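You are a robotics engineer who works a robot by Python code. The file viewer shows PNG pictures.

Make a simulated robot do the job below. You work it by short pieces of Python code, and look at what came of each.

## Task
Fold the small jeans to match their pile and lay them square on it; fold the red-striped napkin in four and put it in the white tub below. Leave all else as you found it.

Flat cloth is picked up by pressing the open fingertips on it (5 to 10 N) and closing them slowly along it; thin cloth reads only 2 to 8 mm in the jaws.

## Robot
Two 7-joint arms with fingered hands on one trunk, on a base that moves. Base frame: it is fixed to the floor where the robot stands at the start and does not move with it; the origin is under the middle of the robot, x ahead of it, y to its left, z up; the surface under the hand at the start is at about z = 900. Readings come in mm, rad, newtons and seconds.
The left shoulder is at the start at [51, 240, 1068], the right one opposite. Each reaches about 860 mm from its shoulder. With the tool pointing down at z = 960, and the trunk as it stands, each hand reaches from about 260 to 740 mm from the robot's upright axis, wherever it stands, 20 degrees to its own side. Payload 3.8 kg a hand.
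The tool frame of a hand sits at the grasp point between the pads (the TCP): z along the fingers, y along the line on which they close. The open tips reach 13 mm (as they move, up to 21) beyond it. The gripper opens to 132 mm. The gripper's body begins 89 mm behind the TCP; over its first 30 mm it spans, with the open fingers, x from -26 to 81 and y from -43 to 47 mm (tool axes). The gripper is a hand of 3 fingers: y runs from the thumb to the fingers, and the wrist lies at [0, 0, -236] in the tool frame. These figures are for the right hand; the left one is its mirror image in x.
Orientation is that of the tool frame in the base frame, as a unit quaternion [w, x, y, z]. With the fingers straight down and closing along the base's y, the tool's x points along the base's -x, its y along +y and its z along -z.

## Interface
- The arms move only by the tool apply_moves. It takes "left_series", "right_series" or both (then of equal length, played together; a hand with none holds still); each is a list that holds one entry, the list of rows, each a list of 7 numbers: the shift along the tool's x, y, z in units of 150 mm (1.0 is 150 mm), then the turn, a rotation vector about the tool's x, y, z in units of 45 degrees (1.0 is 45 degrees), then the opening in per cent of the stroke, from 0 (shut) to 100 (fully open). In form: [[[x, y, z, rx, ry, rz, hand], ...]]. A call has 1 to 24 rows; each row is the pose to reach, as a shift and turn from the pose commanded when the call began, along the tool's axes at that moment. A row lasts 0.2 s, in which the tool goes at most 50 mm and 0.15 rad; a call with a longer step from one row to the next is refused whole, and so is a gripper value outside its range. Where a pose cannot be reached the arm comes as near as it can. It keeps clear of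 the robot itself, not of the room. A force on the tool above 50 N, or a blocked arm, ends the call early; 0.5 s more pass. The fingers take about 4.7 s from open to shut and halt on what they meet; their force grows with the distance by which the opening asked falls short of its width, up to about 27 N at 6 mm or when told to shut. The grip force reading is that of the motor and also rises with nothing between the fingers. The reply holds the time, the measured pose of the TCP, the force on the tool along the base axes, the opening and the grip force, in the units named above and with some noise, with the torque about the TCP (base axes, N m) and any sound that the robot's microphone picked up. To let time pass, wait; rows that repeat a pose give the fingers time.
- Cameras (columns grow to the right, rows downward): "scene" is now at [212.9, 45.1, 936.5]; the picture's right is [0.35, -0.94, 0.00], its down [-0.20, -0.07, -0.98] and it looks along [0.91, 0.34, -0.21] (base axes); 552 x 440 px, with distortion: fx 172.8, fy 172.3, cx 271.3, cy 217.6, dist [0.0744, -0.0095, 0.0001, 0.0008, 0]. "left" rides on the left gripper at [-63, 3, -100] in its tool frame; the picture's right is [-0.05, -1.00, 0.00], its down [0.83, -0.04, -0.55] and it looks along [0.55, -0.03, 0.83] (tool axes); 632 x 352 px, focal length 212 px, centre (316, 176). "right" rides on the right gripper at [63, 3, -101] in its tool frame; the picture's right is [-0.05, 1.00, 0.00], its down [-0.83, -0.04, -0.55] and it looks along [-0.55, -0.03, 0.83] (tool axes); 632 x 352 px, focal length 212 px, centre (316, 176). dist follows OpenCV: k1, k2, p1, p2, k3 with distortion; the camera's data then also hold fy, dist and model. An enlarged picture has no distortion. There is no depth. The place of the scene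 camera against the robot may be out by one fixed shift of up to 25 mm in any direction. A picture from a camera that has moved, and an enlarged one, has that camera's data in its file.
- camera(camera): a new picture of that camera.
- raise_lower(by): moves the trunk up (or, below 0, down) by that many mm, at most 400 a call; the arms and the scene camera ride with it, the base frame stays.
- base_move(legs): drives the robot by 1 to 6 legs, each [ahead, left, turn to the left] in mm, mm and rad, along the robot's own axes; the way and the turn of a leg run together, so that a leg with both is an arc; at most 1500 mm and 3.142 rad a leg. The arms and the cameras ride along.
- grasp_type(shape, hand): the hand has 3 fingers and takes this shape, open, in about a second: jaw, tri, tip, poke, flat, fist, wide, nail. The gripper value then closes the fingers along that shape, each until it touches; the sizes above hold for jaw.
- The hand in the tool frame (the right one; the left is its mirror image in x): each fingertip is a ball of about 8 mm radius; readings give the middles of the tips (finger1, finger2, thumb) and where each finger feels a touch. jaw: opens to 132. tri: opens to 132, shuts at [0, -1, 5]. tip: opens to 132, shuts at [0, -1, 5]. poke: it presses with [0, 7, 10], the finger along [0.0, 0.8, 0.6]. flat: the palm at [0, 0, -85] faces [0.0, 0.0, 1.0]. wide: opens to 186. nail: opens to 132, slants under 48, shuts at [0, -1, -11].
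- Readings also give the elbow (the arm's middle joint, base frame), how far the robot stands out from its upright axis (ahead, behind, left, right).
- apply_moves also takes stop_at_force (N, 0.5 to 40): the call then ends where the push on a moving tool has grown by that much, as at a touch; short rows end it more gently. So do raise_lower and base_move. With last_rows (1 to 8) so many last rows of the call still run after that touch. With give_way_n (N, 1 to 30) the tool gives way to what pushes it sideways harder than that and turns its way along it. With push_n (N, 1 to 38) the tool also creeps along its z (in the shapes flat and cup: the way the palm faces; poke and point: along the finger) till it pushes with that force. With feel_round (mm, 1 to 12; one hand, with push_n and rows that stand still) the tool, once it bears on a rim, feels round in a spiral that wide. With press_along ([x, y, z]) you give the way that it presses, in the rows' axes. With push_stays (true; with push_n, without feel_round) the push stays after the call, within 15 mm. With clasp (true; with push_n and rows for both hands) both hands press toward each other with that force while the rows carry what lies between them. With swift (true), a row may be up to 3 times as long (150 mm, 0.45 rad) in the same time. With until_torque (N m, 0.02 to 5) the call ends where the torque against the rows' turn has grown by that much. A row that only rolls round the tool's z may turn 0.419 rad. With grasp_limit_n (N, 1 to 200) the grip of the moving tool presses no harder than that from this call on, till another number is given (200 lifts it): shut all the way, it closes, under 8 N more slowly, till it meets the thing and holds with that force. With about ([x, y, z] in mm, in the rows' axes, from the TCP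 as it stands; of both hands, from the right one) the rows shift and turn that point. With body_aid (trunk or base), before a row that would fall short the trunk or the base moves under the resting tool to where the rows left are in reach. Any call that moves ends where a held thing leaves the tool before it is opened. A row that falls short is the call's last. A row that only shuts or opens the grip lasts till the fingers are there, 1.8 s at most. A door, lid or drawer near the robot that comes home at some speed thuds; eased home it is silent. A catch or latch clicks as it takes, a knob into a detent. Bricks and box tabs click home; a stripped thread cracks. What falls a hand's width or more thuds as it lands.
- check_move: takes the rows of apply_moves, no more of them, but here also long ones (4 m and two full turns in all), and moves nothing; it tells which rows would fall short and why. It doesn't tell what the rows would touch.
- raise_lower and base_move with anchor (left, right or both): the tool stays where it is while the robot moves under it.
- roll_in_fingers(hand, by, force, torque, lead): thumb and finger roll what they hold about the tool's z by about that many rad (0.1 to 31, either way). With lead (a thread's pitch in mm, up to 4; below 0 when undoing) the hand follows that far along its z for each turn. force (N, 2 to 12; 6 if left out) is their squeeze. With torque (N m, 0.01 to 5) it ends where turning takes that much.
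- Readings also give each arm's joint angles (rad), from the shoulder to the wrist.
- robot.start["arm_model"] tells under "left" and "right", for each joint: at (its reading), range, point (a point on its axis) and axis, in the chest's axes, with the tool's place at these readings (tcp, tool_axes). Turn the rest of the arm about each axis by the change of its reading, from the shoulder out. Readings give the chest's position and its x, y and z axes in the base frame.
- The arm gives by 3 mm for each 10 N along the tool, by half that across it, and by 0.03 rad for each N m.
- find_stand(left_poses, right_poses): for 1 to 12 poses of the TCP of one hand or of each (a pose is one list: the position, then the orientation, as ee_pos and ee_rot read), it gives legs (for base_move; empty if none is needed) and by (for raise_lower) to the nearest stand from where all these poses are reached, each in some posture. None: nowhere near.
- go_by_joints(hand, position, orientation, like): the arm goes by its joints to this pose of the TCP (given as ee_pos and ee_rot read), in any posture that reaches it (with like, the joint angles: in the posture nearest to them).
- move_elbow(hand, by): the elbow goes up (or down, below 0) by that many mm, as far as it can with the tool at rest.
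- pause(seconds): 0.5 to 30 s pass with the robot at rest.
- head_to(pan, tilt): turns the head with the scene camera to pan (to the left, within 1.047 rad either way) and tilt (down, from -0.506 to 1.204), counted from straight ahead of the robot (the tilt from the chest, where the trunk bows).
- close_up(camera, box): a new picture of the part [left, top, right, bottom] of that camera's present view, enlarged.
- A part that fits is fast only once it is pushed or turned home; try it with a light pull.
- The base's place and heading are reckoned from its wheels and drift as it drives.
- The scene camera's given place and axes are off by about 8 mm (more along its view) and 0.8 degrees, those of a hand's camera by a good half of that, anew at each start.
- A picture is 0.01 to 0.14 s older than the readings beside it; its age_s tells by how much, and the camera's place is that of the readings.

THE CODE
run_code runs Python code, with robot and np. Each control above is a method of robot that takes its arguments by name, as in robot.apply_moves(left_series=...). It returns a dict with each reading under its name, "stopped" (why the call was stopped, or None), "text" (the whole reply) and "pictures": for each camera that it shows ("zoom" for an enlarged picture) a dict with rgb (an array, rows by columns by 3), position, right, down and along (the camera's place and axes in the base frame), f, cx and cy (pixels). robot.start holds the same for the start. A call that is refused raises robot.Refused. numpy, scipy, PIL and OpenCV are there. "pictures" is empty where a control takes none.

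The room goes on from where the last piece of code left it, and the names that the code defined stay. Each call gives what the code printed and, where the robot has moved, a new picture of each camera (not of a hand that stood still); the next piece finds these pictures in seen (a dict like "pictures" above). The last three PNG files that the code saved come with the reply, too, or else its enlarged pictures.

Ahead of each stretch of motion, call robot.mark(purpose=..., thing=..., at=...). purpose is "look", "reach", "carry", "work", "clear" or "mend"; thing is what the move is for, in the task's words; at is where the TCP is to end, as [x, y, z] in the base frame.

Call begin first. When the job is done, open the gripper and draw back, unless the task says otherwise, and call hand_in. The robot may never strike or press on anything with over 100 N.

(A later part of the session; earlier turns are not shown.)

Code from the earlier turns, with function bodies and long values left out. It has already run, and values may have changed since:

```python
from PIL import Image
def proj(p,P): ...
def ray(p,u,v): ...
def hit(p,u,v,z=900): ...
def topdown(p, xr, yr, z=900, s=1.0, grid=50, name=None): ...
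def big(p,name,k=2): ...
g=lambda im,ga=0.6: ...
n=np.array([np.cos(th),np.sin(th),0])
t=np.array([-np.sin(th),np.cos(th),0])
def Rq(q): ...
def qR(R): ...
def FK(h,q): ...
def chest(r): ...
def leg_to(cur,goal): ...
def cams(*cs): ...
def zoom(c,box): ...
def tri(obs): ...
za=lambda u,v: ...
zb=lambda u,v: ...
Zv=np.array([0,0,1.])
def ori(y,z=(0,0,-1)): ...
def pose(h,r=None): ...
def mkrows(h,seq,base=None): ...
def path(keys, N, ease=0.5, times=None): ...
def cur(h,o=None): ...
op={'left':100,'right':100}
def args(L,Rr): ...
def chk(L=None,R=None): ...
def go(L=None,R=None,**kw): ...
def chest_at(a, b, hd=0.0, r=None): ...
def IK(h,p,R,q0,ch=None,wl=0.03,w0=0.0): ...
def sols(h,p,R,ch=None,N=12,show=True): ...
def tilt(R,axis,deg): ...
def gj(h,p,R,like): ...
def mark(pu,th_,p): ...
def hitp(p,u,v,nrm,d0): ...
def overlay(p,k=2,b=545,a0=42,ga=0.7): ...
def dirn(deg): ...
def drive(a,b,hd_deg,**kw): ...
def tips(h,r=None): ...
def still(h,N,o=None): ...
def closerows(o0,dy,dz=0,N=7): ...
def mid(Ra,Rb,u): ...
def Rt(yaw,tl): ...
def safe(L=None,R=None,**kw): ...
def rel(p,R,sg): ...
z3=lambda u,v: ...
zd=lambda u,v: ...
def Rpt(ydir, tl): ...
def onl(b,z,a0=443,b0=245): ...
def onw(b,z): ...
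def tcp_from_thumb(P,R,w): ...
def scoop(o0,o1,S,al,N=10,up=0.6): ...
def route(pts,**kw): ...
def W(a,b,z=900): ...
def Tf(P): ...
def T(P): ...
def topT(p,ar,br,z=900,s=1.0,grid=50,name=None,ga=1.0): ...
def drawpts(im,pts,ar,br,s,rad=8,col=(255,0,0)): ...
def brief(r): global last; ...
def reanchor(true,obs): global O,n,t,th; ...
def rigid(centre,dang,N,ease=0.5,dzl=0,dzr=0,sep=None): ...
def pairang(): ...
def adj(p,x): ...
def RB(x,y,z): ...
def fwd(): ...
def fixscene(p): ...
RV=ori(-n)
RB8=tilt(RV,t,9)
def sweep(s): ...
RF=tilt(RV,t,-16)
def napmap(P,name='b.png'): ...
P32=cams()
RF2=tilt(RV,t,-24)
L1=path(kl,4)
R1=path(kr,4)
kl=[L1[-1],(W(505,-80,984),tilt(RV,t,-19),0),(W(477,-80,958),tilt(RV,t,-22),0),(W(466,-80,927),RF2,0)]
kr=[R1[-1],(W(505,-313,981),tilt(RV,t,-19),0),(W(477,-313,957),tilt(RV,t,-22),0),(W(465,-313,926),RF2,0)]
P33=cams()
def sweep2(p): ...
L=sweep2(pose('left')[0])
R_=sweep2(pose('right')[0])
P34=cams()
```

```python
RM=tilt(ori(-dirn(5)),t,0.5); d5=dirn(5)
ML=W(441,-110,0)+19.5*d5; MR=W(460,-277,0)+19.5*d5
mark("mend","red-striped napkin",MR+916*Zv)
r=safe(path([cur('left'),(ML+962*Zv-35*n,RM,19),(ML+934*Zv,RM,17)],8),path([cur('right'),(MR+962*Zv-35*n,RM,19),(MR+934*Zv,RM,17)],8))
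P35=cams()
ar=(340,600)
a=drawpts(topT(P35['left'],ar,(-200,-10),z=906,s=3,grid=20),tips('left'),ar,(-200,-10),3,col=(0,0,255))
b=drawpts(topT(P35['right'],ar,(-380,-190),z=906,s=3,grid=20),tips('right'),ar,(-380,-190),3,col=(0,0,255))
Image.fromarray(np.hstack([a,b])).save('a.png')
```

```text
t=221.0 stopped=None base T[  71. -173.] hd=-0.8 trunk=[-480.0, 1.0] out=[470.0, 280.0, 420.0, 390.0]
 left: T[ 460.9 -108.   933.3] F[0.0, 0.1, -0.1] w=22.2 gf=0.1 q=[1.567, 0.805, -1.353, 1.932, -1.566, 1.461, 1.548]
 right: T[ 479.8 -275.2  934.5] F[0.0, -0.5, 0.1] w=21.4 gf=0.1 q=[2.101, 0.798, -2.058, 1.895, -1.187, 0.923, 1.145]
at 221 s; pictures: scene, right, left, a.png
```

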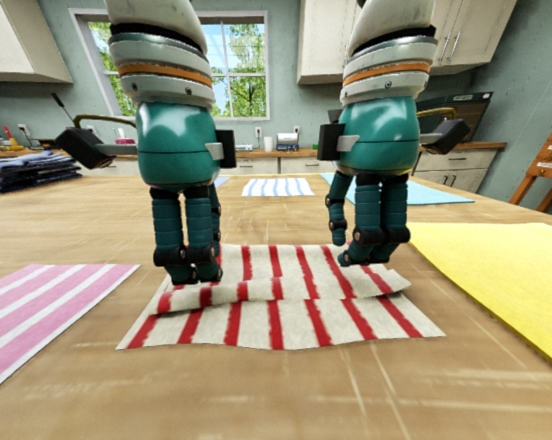

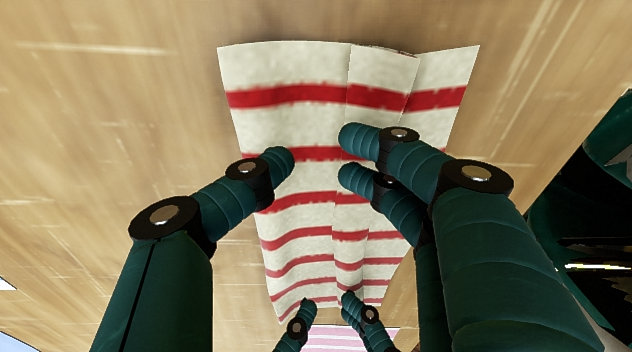

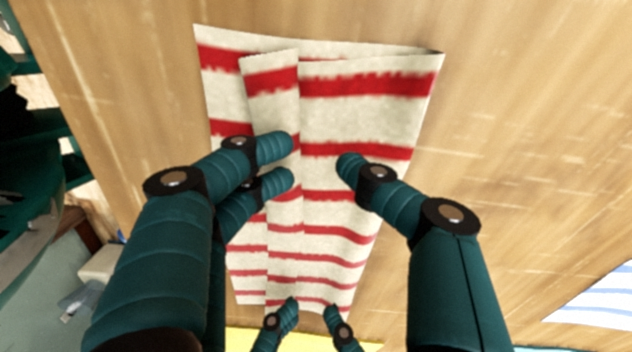

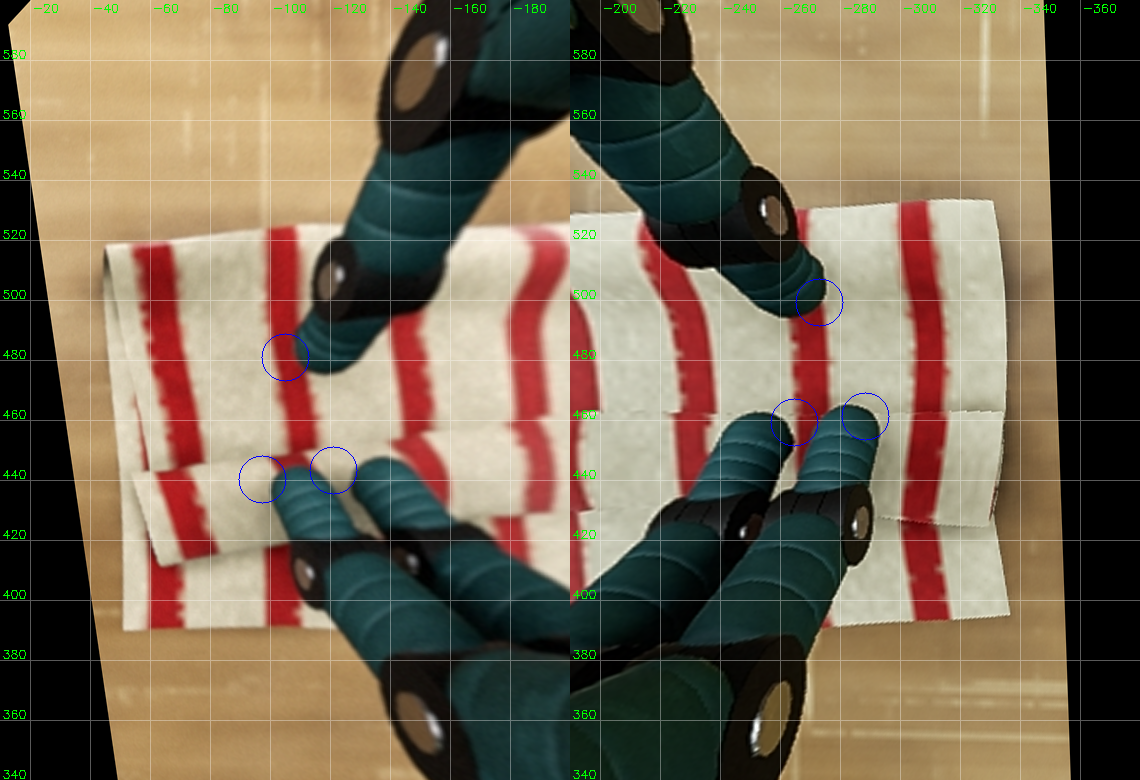

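```python
ML=W(460.5,-108,0); MR=W(473.5,-275,0); RMr=tilt(ori(-dirn(1)),t,0.5)
r=safe(path([cur('left'),(ML+921*Zv,RM,17)],3),path([cur('right'),(MR+921*Zv,RMr,17)],3))
r=robot.apply_moves(left_series=[still('left',6)],right_series=[still('right',6)],push_n=5); brief(r)
print(r['left_moment'],r['right_moment'],[T(x) for x in tips('left')],[T(x) for x in tips('right')])
def spread(o0,o1,N): return [[0,(o1-o0)*1.32/2*k/N/150,0,0,0,0,o0+(o1-o0)*k/N] for k in range(1,N+1)]
r=robot.apply_moves(left_series=[spread(17,61,13)],right_series=[spread(17,61,13)],push_n=4); op.update(left=61,right=61); brief(r)
print([T(x) for x in tips('left')],[T(x) for x in tips('right')])
P36=cams(); napmap(P36); big(P36['scene'],'a.png')
```

```text
t=222.0 stopped=None base T[  71. -173.] hd=-0.8 trunk=[-480.0, 1.0] out=[460.0, 280.0, 420.0, 390.0]
 left: T[ 460.7 -108.7  921.5] F[0.0, 0.1, 0.1] w=22.2 gf=0.1 q=[1.55, 0.796, -1.368, 1.936, -1.6, 1.445, 1.559]
 right: T[ 473.1 -275.1  920.6] F[0.4, -0.2, 0.0] w=21.4 gf=0.0 q=[2.093, 0.782, -2.084, 1.916, -1.216, 0.881, 1.244]
t=223.6 stopped=None base T[  71. -173.] hd=-0.8 trunk=[-480.0, 1.0] out=[460.0, 280.0, 420.0, 390.0]
 left: T[ 460.4 -108.4  915.8] F[0.3, -0.1, 5.9] w=23.4 gf=0.1 q=[1.538, 0.794, -1.374, 1.932, -1.611, 1.436, 1.555]
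 right: T[ 473.3 -274.6  915.2] F[0.6, -1.4, 6.5] w=22.6 gf=0.1 q=[2.08, 0.773, -2.087, 1.911, -1.229, 0.871, 1.251]
[0.03, 0.04, -0.03] [0.02, 0.04, -0.01] [array([441., -99., 911.]), array([ 442., -122.,  911.]), array([ 480., -106.,  912.])] [array([ 453., -287.,  910.]), array([ 454., -263.,  910.]), array([ 493., -274.,  911.])]
t=226.7 stopped=None base T[  71. -173.] hd=-0.8 trunk=[-480.0, 1.0] out=[440.0, 280.0, 420.0, 390.0]
 left: T[ 431.5 -111.4  915.3] F[0.8, -0.4, 5.5] w=84.2 gf=17.3 q=[1.534, 0.796, -1.374, 2.03, -1.625, 1.442, 1.651]
 right: T[ 444.1 -274.5  913.6] F[-0.1, -0.4, 4.4] w=81.1 gf=0.1 q=[2.114, 0.784, -2.108, 2.028, -1.293, 0.827, 1.363]
[array([ 381., -104.,  911.]), array([ 380., -128.,  911.]), array([ 478., -108.,  911.])] [array([ 397., -287.,  908.]), array([ 394., -264.,  909.]), array([ 496., -273.,  909.])]
at 227 s; pictures: scene, right, left, b.png, a.png
```

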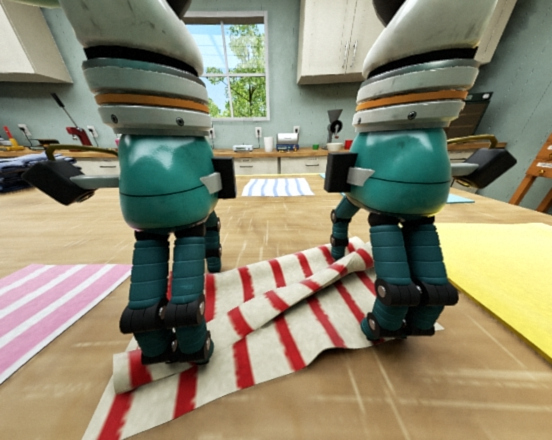

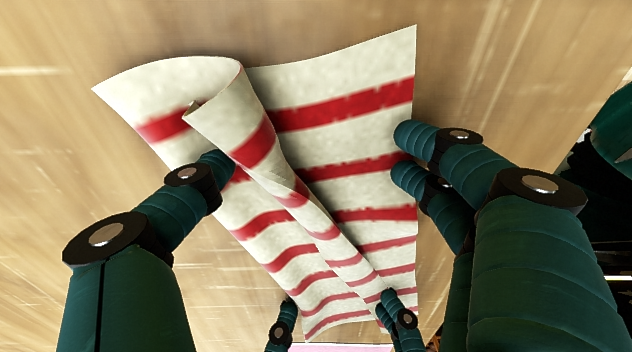

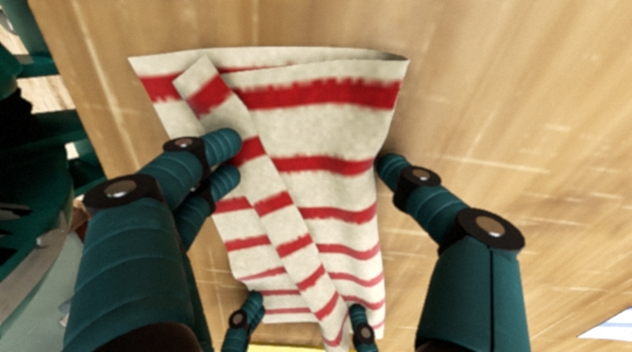

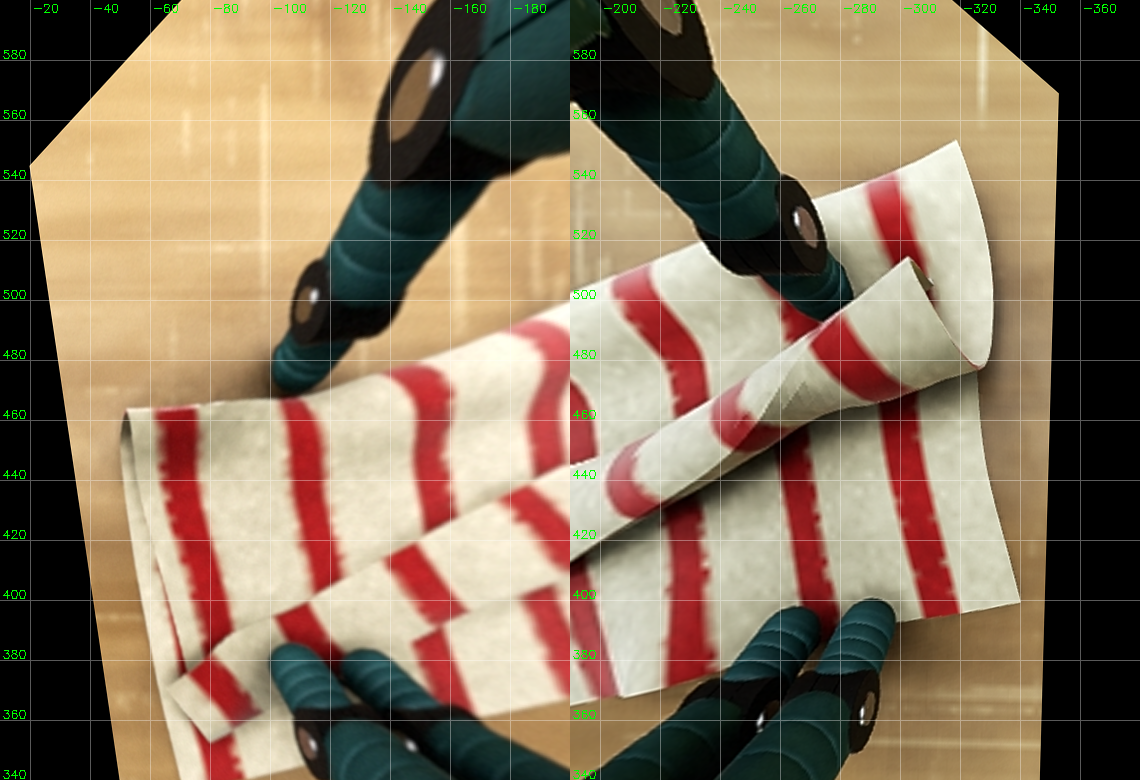

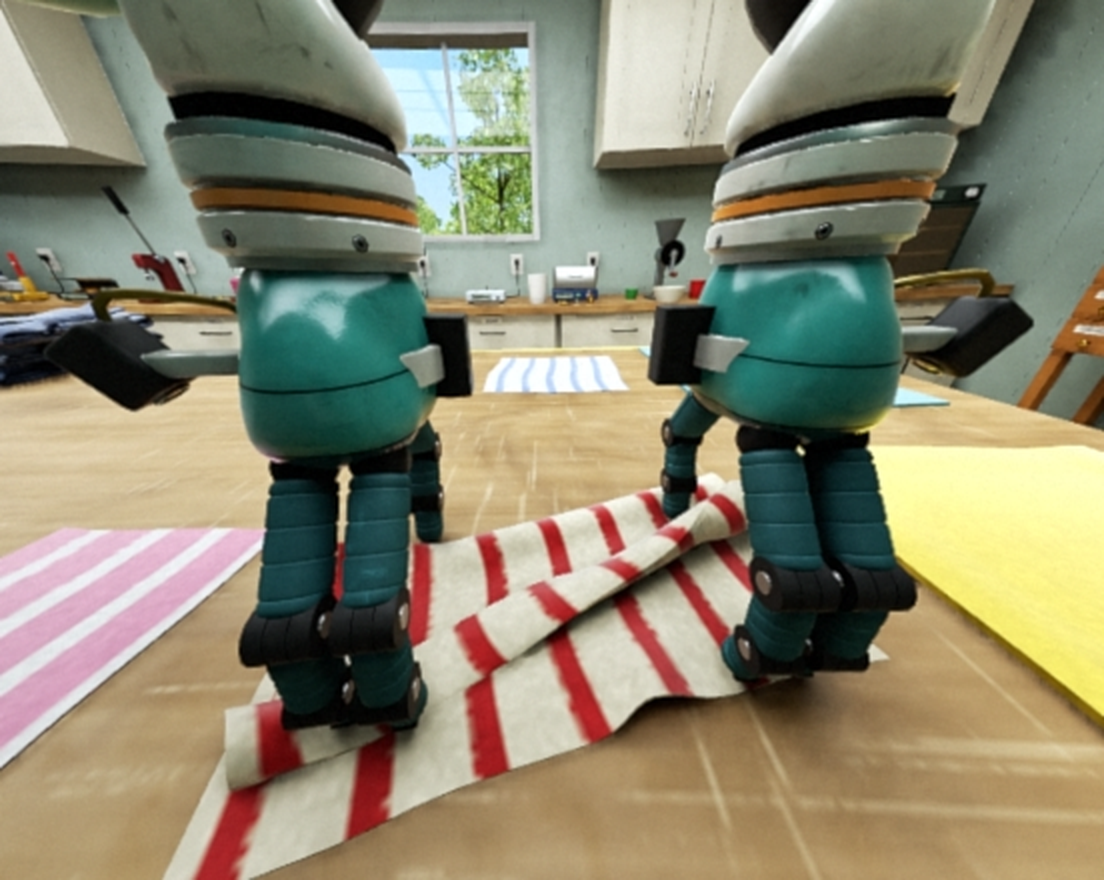

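```python
RC=tilt(ori(-dirn(12)),t,-0.3)
pl_,Rl_=pose('left'); pr_,Rr_=pose('right')
mark("mend","red-striped napkin",W(520,-295,913))
L=path([cur('left'),(pl_+35*Zv+2*n,Rl_,56),(W(460,-85,975),RC,18)],12,times=[0,4,12]); R_=path([cur('right'),(pr_+40*Zv+8*n,Rr_,56),(W(512,-290,975),RC,18)],12,times=[0,4,12])
r=safe(L,R_)
P37=cams()
def napmap(P,name='b.png',ar=(320,580),z=905,tp=False):
    ims=[]
    for h,br in(('left',(-200,-10)),('right',(-380,-190))):
        im=topT(P[h],ar,br,z=z,s=3,grid=20)
        ims.append(drawpts(im,tips(h),ar,br,3,col=(0,0,255)) if tp else im)
    Image.fromarray(np.hstack(ims)).save(name)
napmap(P37,tp=True); big(P37['scene'],'a.png')
```

```text
t=229.7 stopped=None base T[  71. -173.] hd=-0.8 trunk=[-480.0, 1.0] out=[500.0, 280.0, 440.0, 410.0]
 left: T[460.  -84.3 973.7] F[0.0, 0.0, -0.1] w=26.5 gf=10.9 q=[1.604, 0.899, -1.293, 1.997, -1.508, 1.517, 1.644]
 right: T[ 512.  -290.9  974. ] F[0.2, -0.2, 0.0] w=27.3 gf=11.1 q=[2.101, 0.867, -1.986, 1.799, -1.133, 1.051, 0.895]
at 230 s; pictures: scene, right, left, b.png, a.png
```

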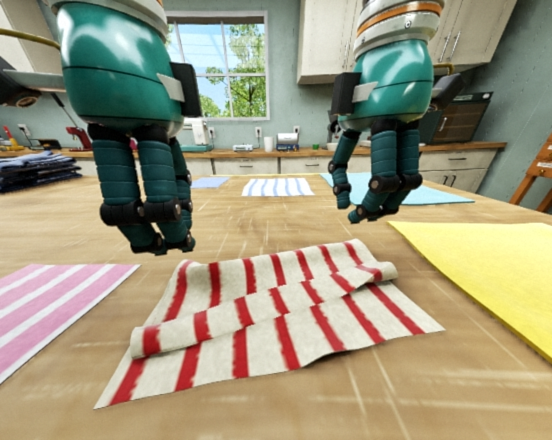

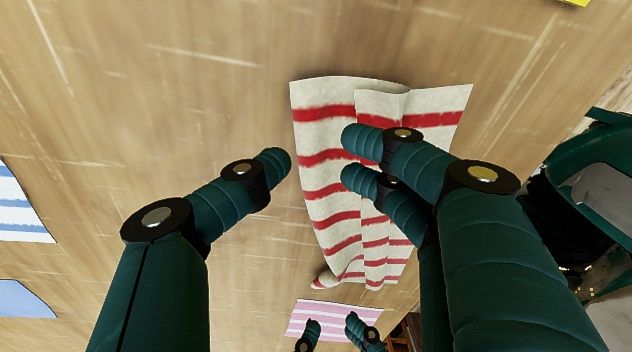

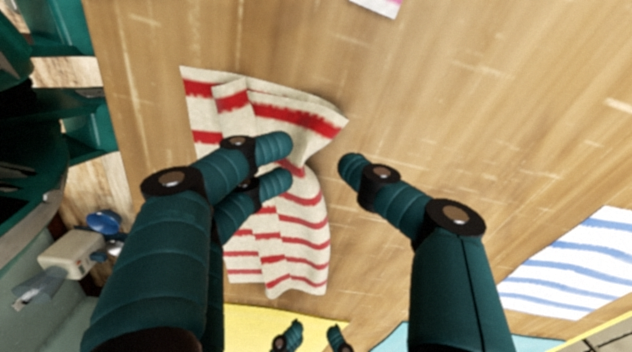

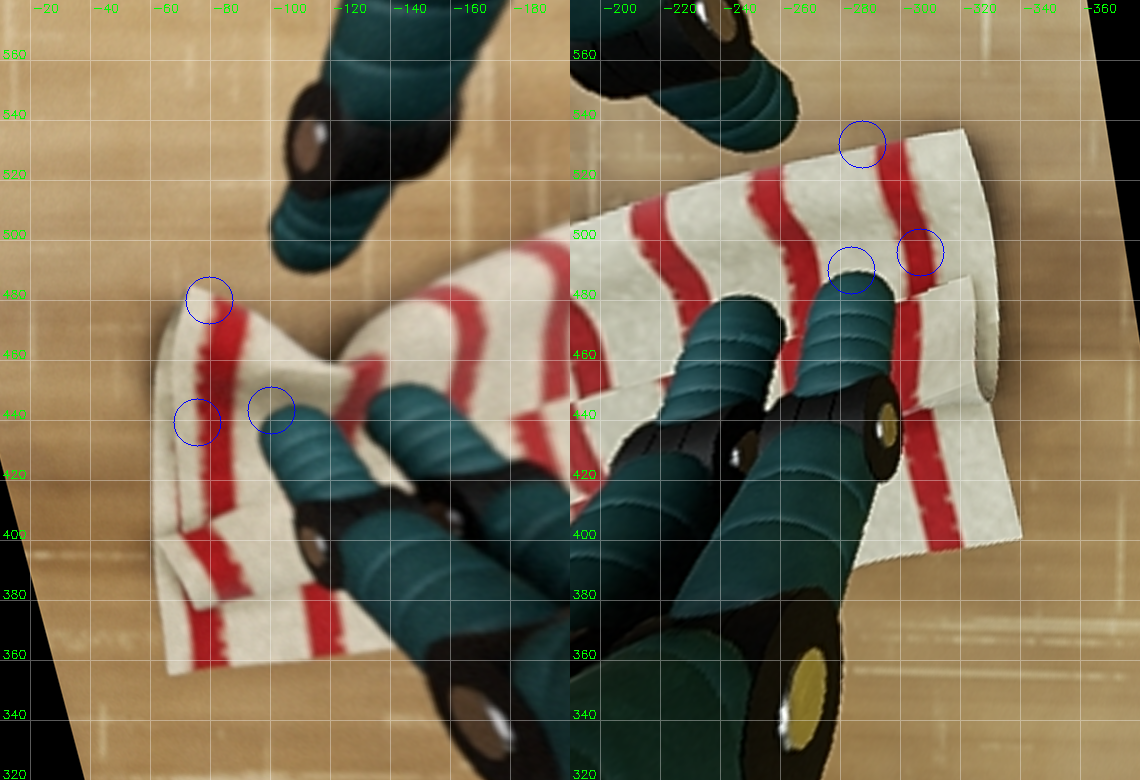

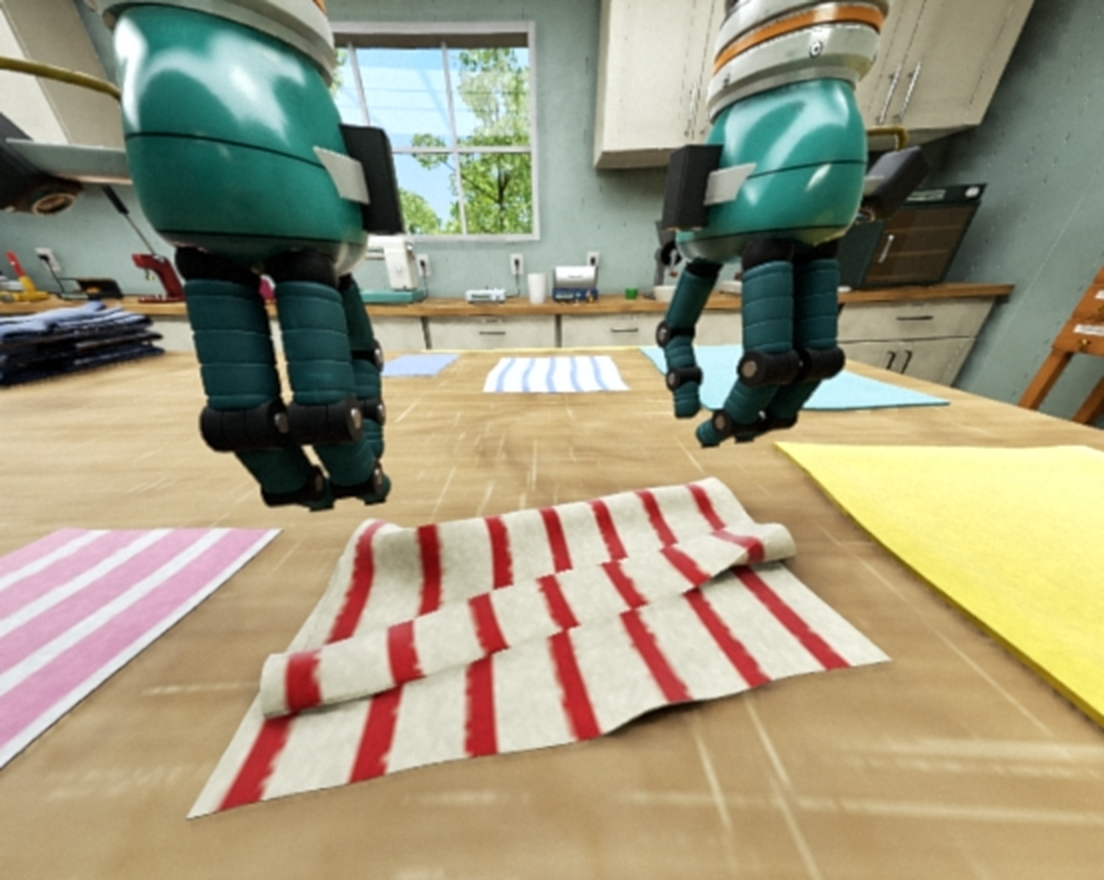

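```python
Za=zoom('left',[170,50,390,230]); big(Za,'a.png')
Zb=zoom('scene',[110,235,270,370]); big(Zb,'b.png')
Zc=zoom('right',[280,230,420,310]); big(Zc,'c.png')
```

```text
at 230 s; pictures: a.png, b.png, c.png
```

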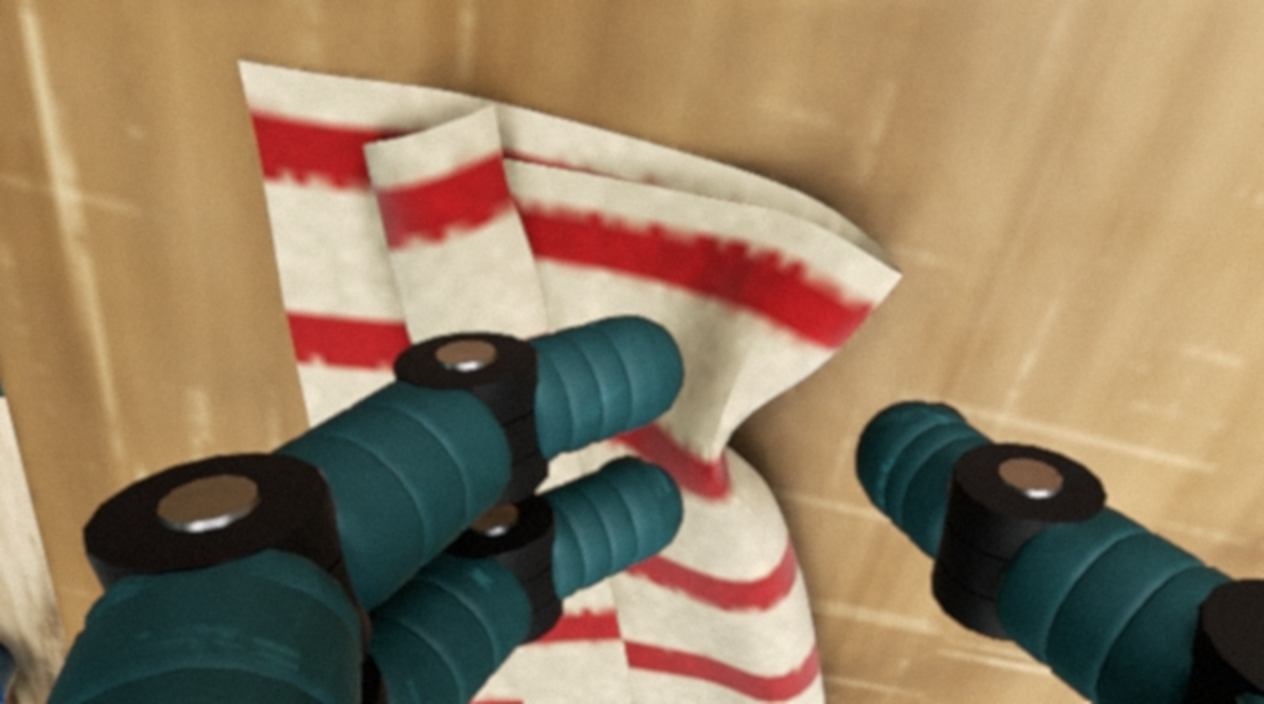

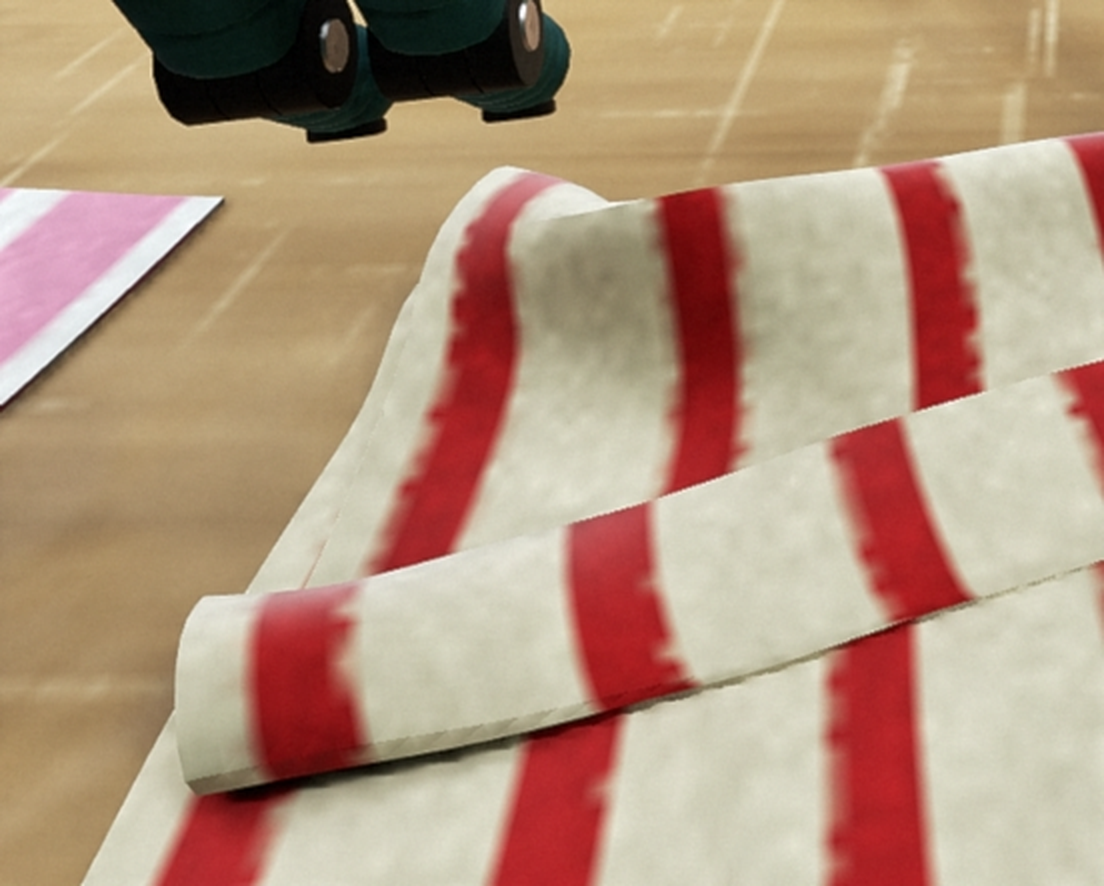

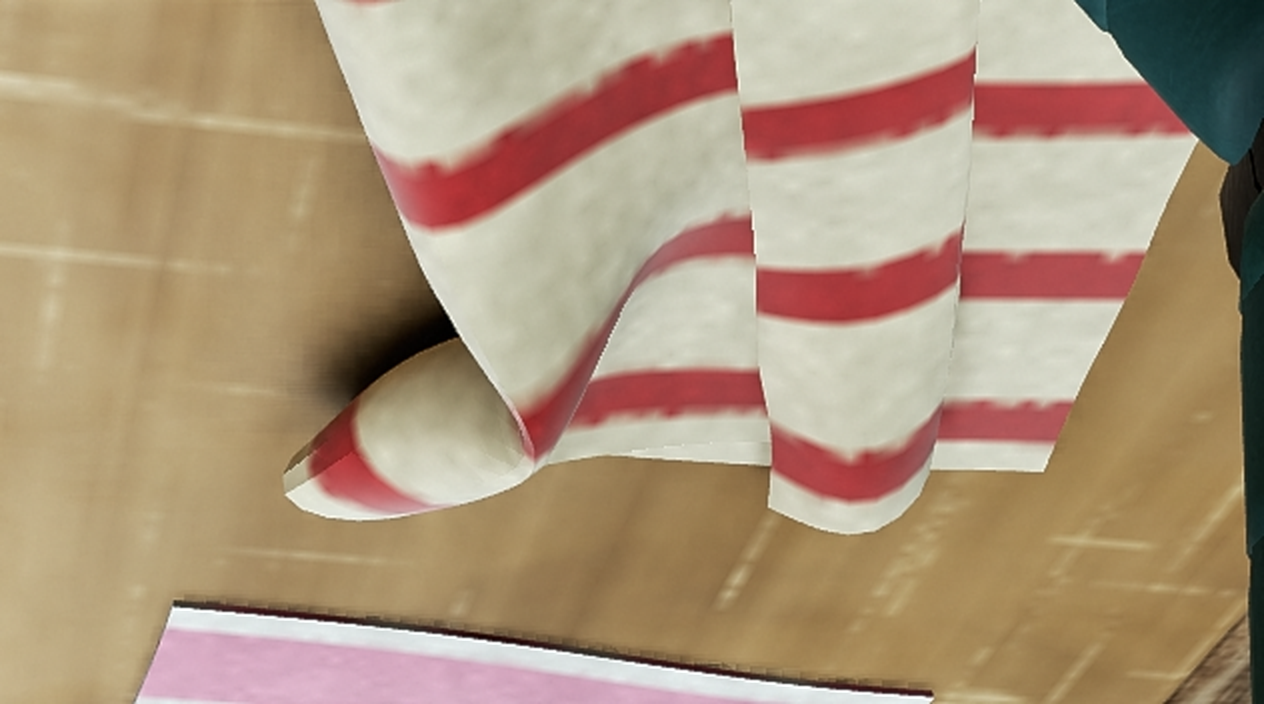

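```python
RCl=tilt(ori(-dirn(6)),t,-0.2); RC=tilt(ori(-dirn(12)),np.cross(Zv,dirn(12)),-0.2)
CL=W(463,-101,0); CR=W(521,-294,0)
r=safe(path([cur('left'),(CL+945*Zv,RCl,22),(CL+920*Zv,RCl,22)],6),path([cur('right'),(CR+945*Zv,RC,18),(CR+920*Zv,RC,18)],6))
r=robot.apply_moves(left_series=[still('left',6)],right_series=[still('right',6)],push_n=7); brief(r)
print(r['left_moment'],r['right_moment'],[T(x) for x in tips('left')],[T(x) for x in tips('right')])
Image.fromarray(np.hstack([zoom('left',[210,70,430,250])['rgb'],zoom('right',[210,70,430,250])['rgb']])).save('a.png')
```

```text
t=231.4 stopped=None base T[  71. -173.] hd=-0.8 trunk=[-480.0, 1.0] out=[510.0, 280.0, 430.0, 400.0]
 left: T[ 463.4 -101.1  920.2] F[0.0, 0.1, 0.1] w=29.2 gf=0.0 q=[1.531, 0.815, -1.354, 1.95, -1.623, 1.452, 1.567]
 right: T[ 521.5 -293.9  919.4] F[0.2, -0.2, 0.2] w=23.8 gf=0.1 q=[2.018, 0.806, -2.042, 1.761, -1.206, 0.946, 0.902]
t=232.8 stopped=None base T[  71. -173.] hd=-0.8 trunk=[-480.0, 1.0] out=[510.0, 280.0, 420.0, 400.0]
 left: T[ 462.3 -101.8  915.3] F[-0.2, 1.2, 9.3] w=28.5 gf=0.1 q=[1.52, 0.81, -1.36, 1.943, -1.63, 1.445, 1.564]
 right: T[ 520.6 -293.6  914.3] F[1.1, -1.3, 7.6] w=23.8 gf=0.0 q=[2.005, 0.798, -2.044, 1.754, -1.211, 0.942, 0.902]
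[-0.07, 0.2, -0.04] [-0.06, 0.11, 0.03] [array([440., -92., 910.]), array([ 443., -116.,  910.]), array([484., -99., 912.])] [array([ 504., -309.,  909.]), array([ 500., -286.,  909.]), array([ 541., -289.,  910.])]
at 233 s; pictures: scene, right, left, a.png
```

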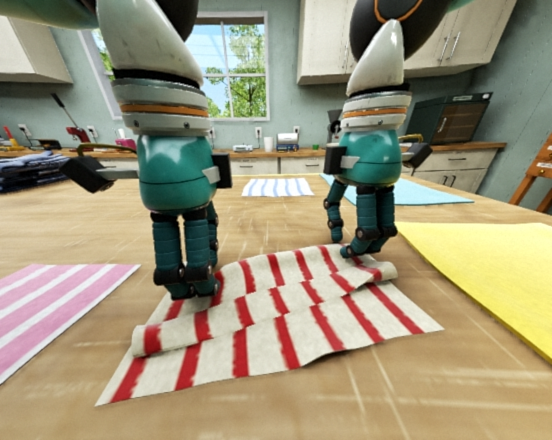

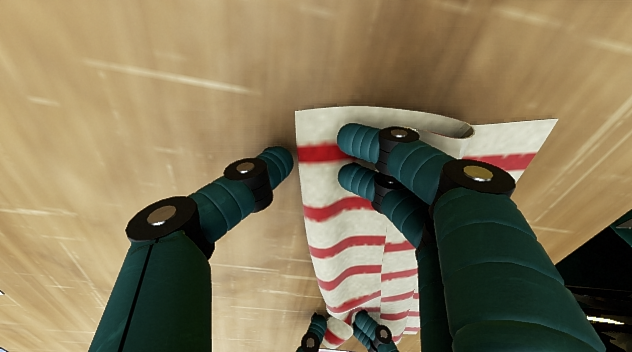

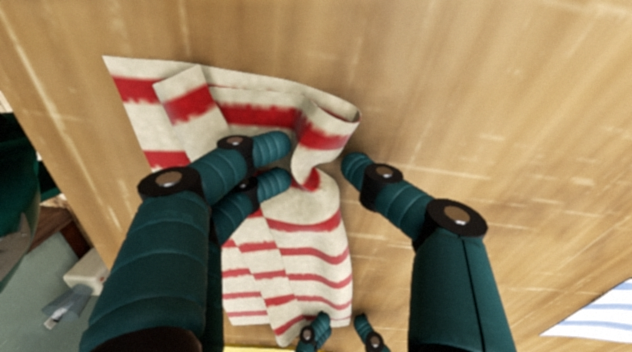

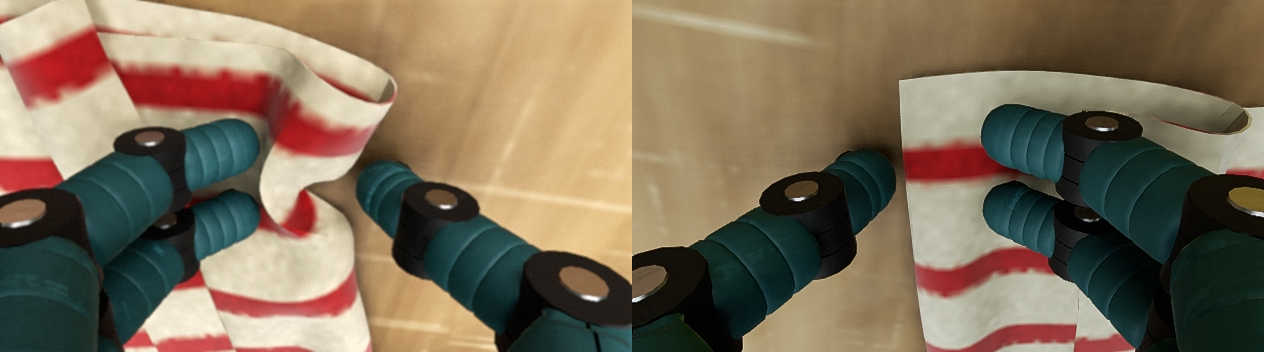

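```python
r=robot.apply_moves(left_series=[closerows(22,9,1.0,N=7)],right_series=[closerows(18,5,1.0,N=5)[:5]+[closerows(18,5,1.0,N=5)[-1]]*5],push_n=6); op.update(left=0,right=0); brief(r)
print(r['left_fingertips'],r['right_fingertips'])
Image.fromarray(np.hstack([zoom('left',[210,70,430,250])['rgb'],zoom('right',[210,70,430,250])['rgb']])).save('a.png')
```

```text
t=235.3 stopped=None base T[  71. -173.] hd=-0.8 trunk=[-480.0, 1.0] out=[500.0, 280.0, 430.0, 400.0]
 left: T[ 454.2 -102.8  913.1] F[-0.3, 0.8, 7.9] w=9.4 gf=27.0 q=[1.517, 0.812, -1.363, 1.977, -1.644, 1.443, 1.597]
 right: T[ 516.3 -294.3  914.3] F[0.0, 0.8, 2.2] w=0.0 gf=27.3 q=[2.012, 0.808, -2.049, 1.78, -1.223, 0.93, 0.922]
[[-12.4, 5.7, 2.3], [12.7, 6.5, 1.8], [0.0, -4.3, -0.3]] [[11.7, -1.0, 1.0], [-11.6, 4.3, 5.6], [0.5, -5.5, 2.8]]
at 235 s; pictures: scene, right, left, a.png
```

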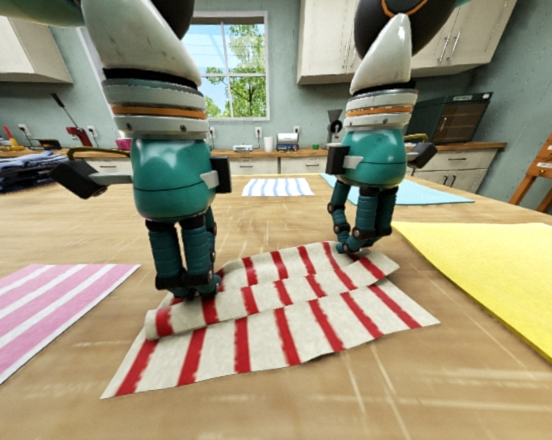

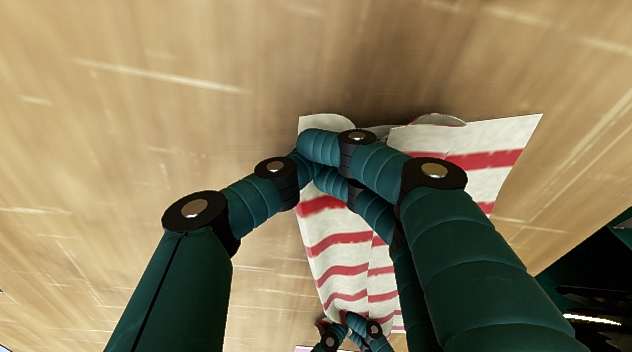

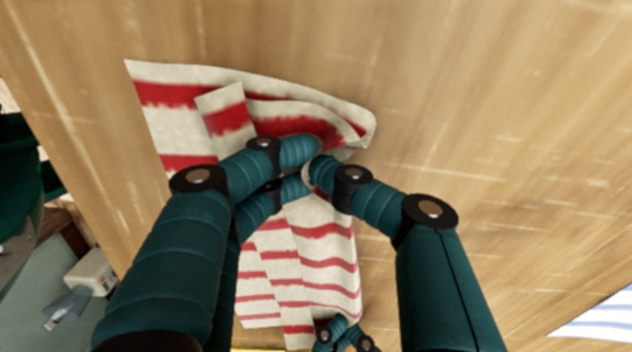

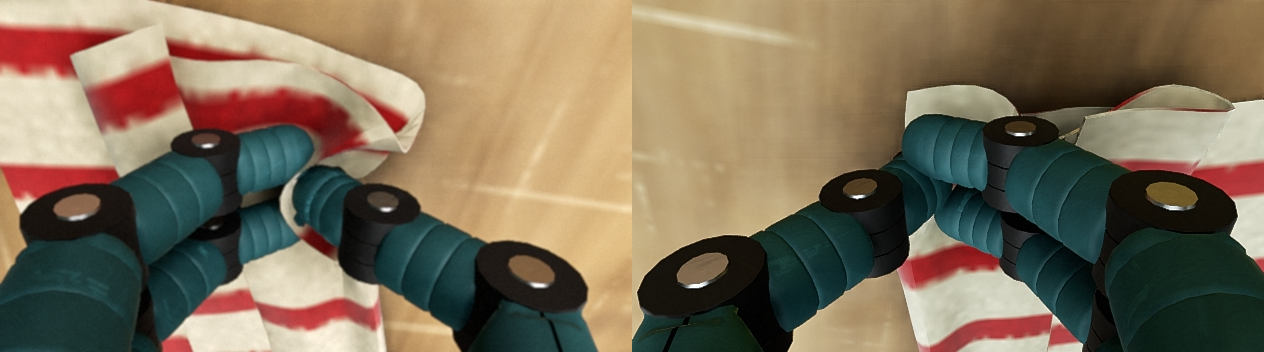

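```python
p,R=pose('right')
CR=W(507,-293,0)
k=[(p,R,0),(p+14*Zv,R,3),(CR+934*Zv,RC,21)]
r=safe(None,path(k,7,ease=0,times=[0,2,7]))
P38=cams(); napmap(P38,tp=True)
```

```text
t=237.4 stopped=None base T[  71. -173.] hd=-0.8 trunk=[-480.0, 1.0] out=[500.0, 280.0, 430.0, 400.0]
 left: T[ 454.3 -102.9  913.1] F[-0.4, 0.5, 7.4] w=9.4 gf=27.1 q=[1.517, 0.812, -1.363, 1.977, -1.644, 1.443, 1.597]
 right: T[ 507.3 -293.1  933.5] F[0.4, -0.2, -0.1] w=28.1 gf=0.0 q=[2.051, 0.827, -2.035, 1.815, -1.201, 0.969, 0.934]
at 237 s; pictures: scene, right, b.png
```

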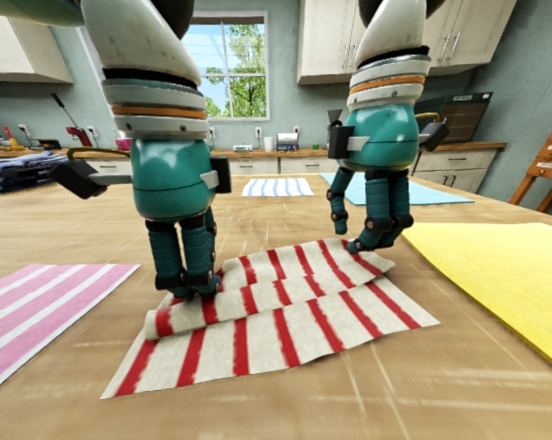

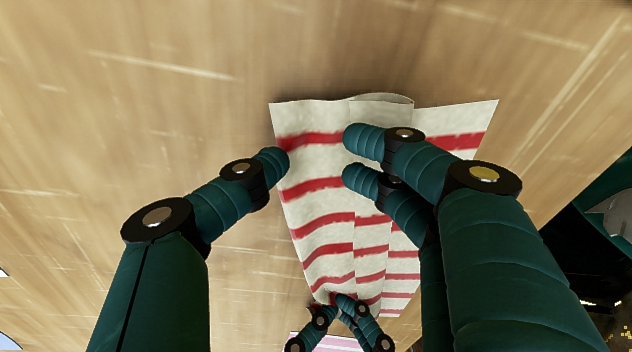

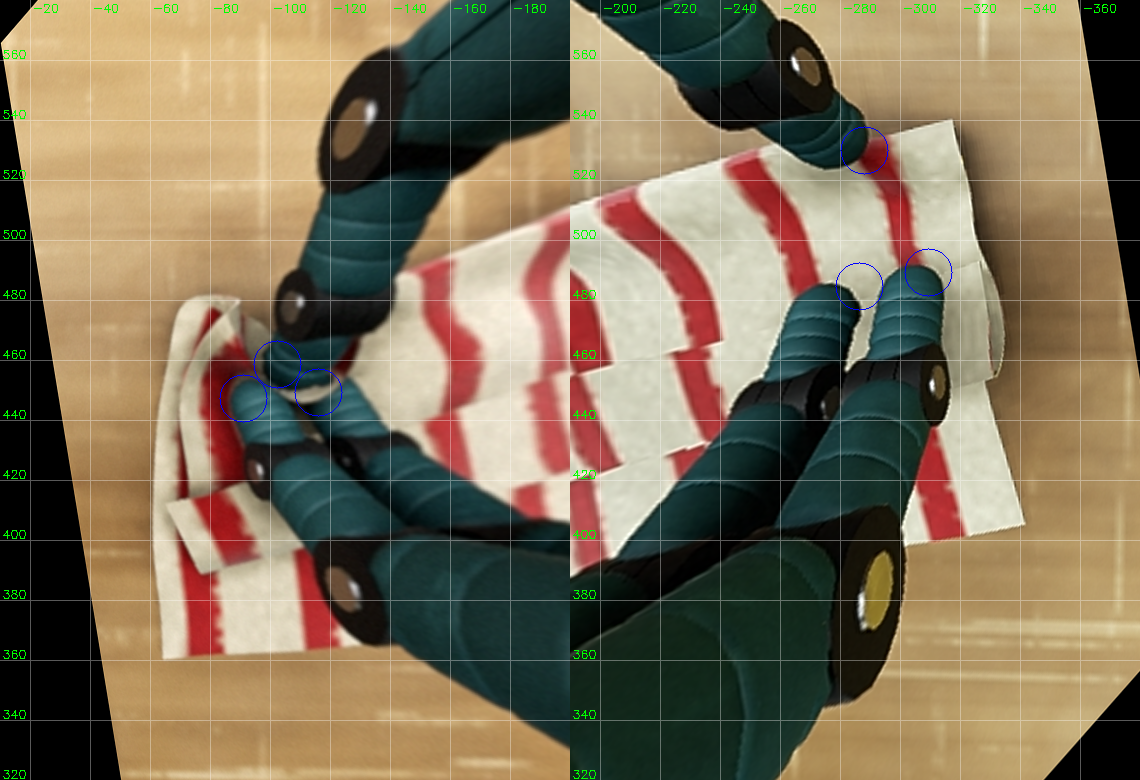

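```python
Za=zoom('right',[240,70,440,230]); big(Za,'a.png')
Zb=zoom('scene',[280,215,420,300]); big(Zb,'b.png')
Zc=zoom('left',[270,270,400,352]); big(Zc,'c.png')
```

```text
at 237 s; pictures: a.png, b.png, c.png
```

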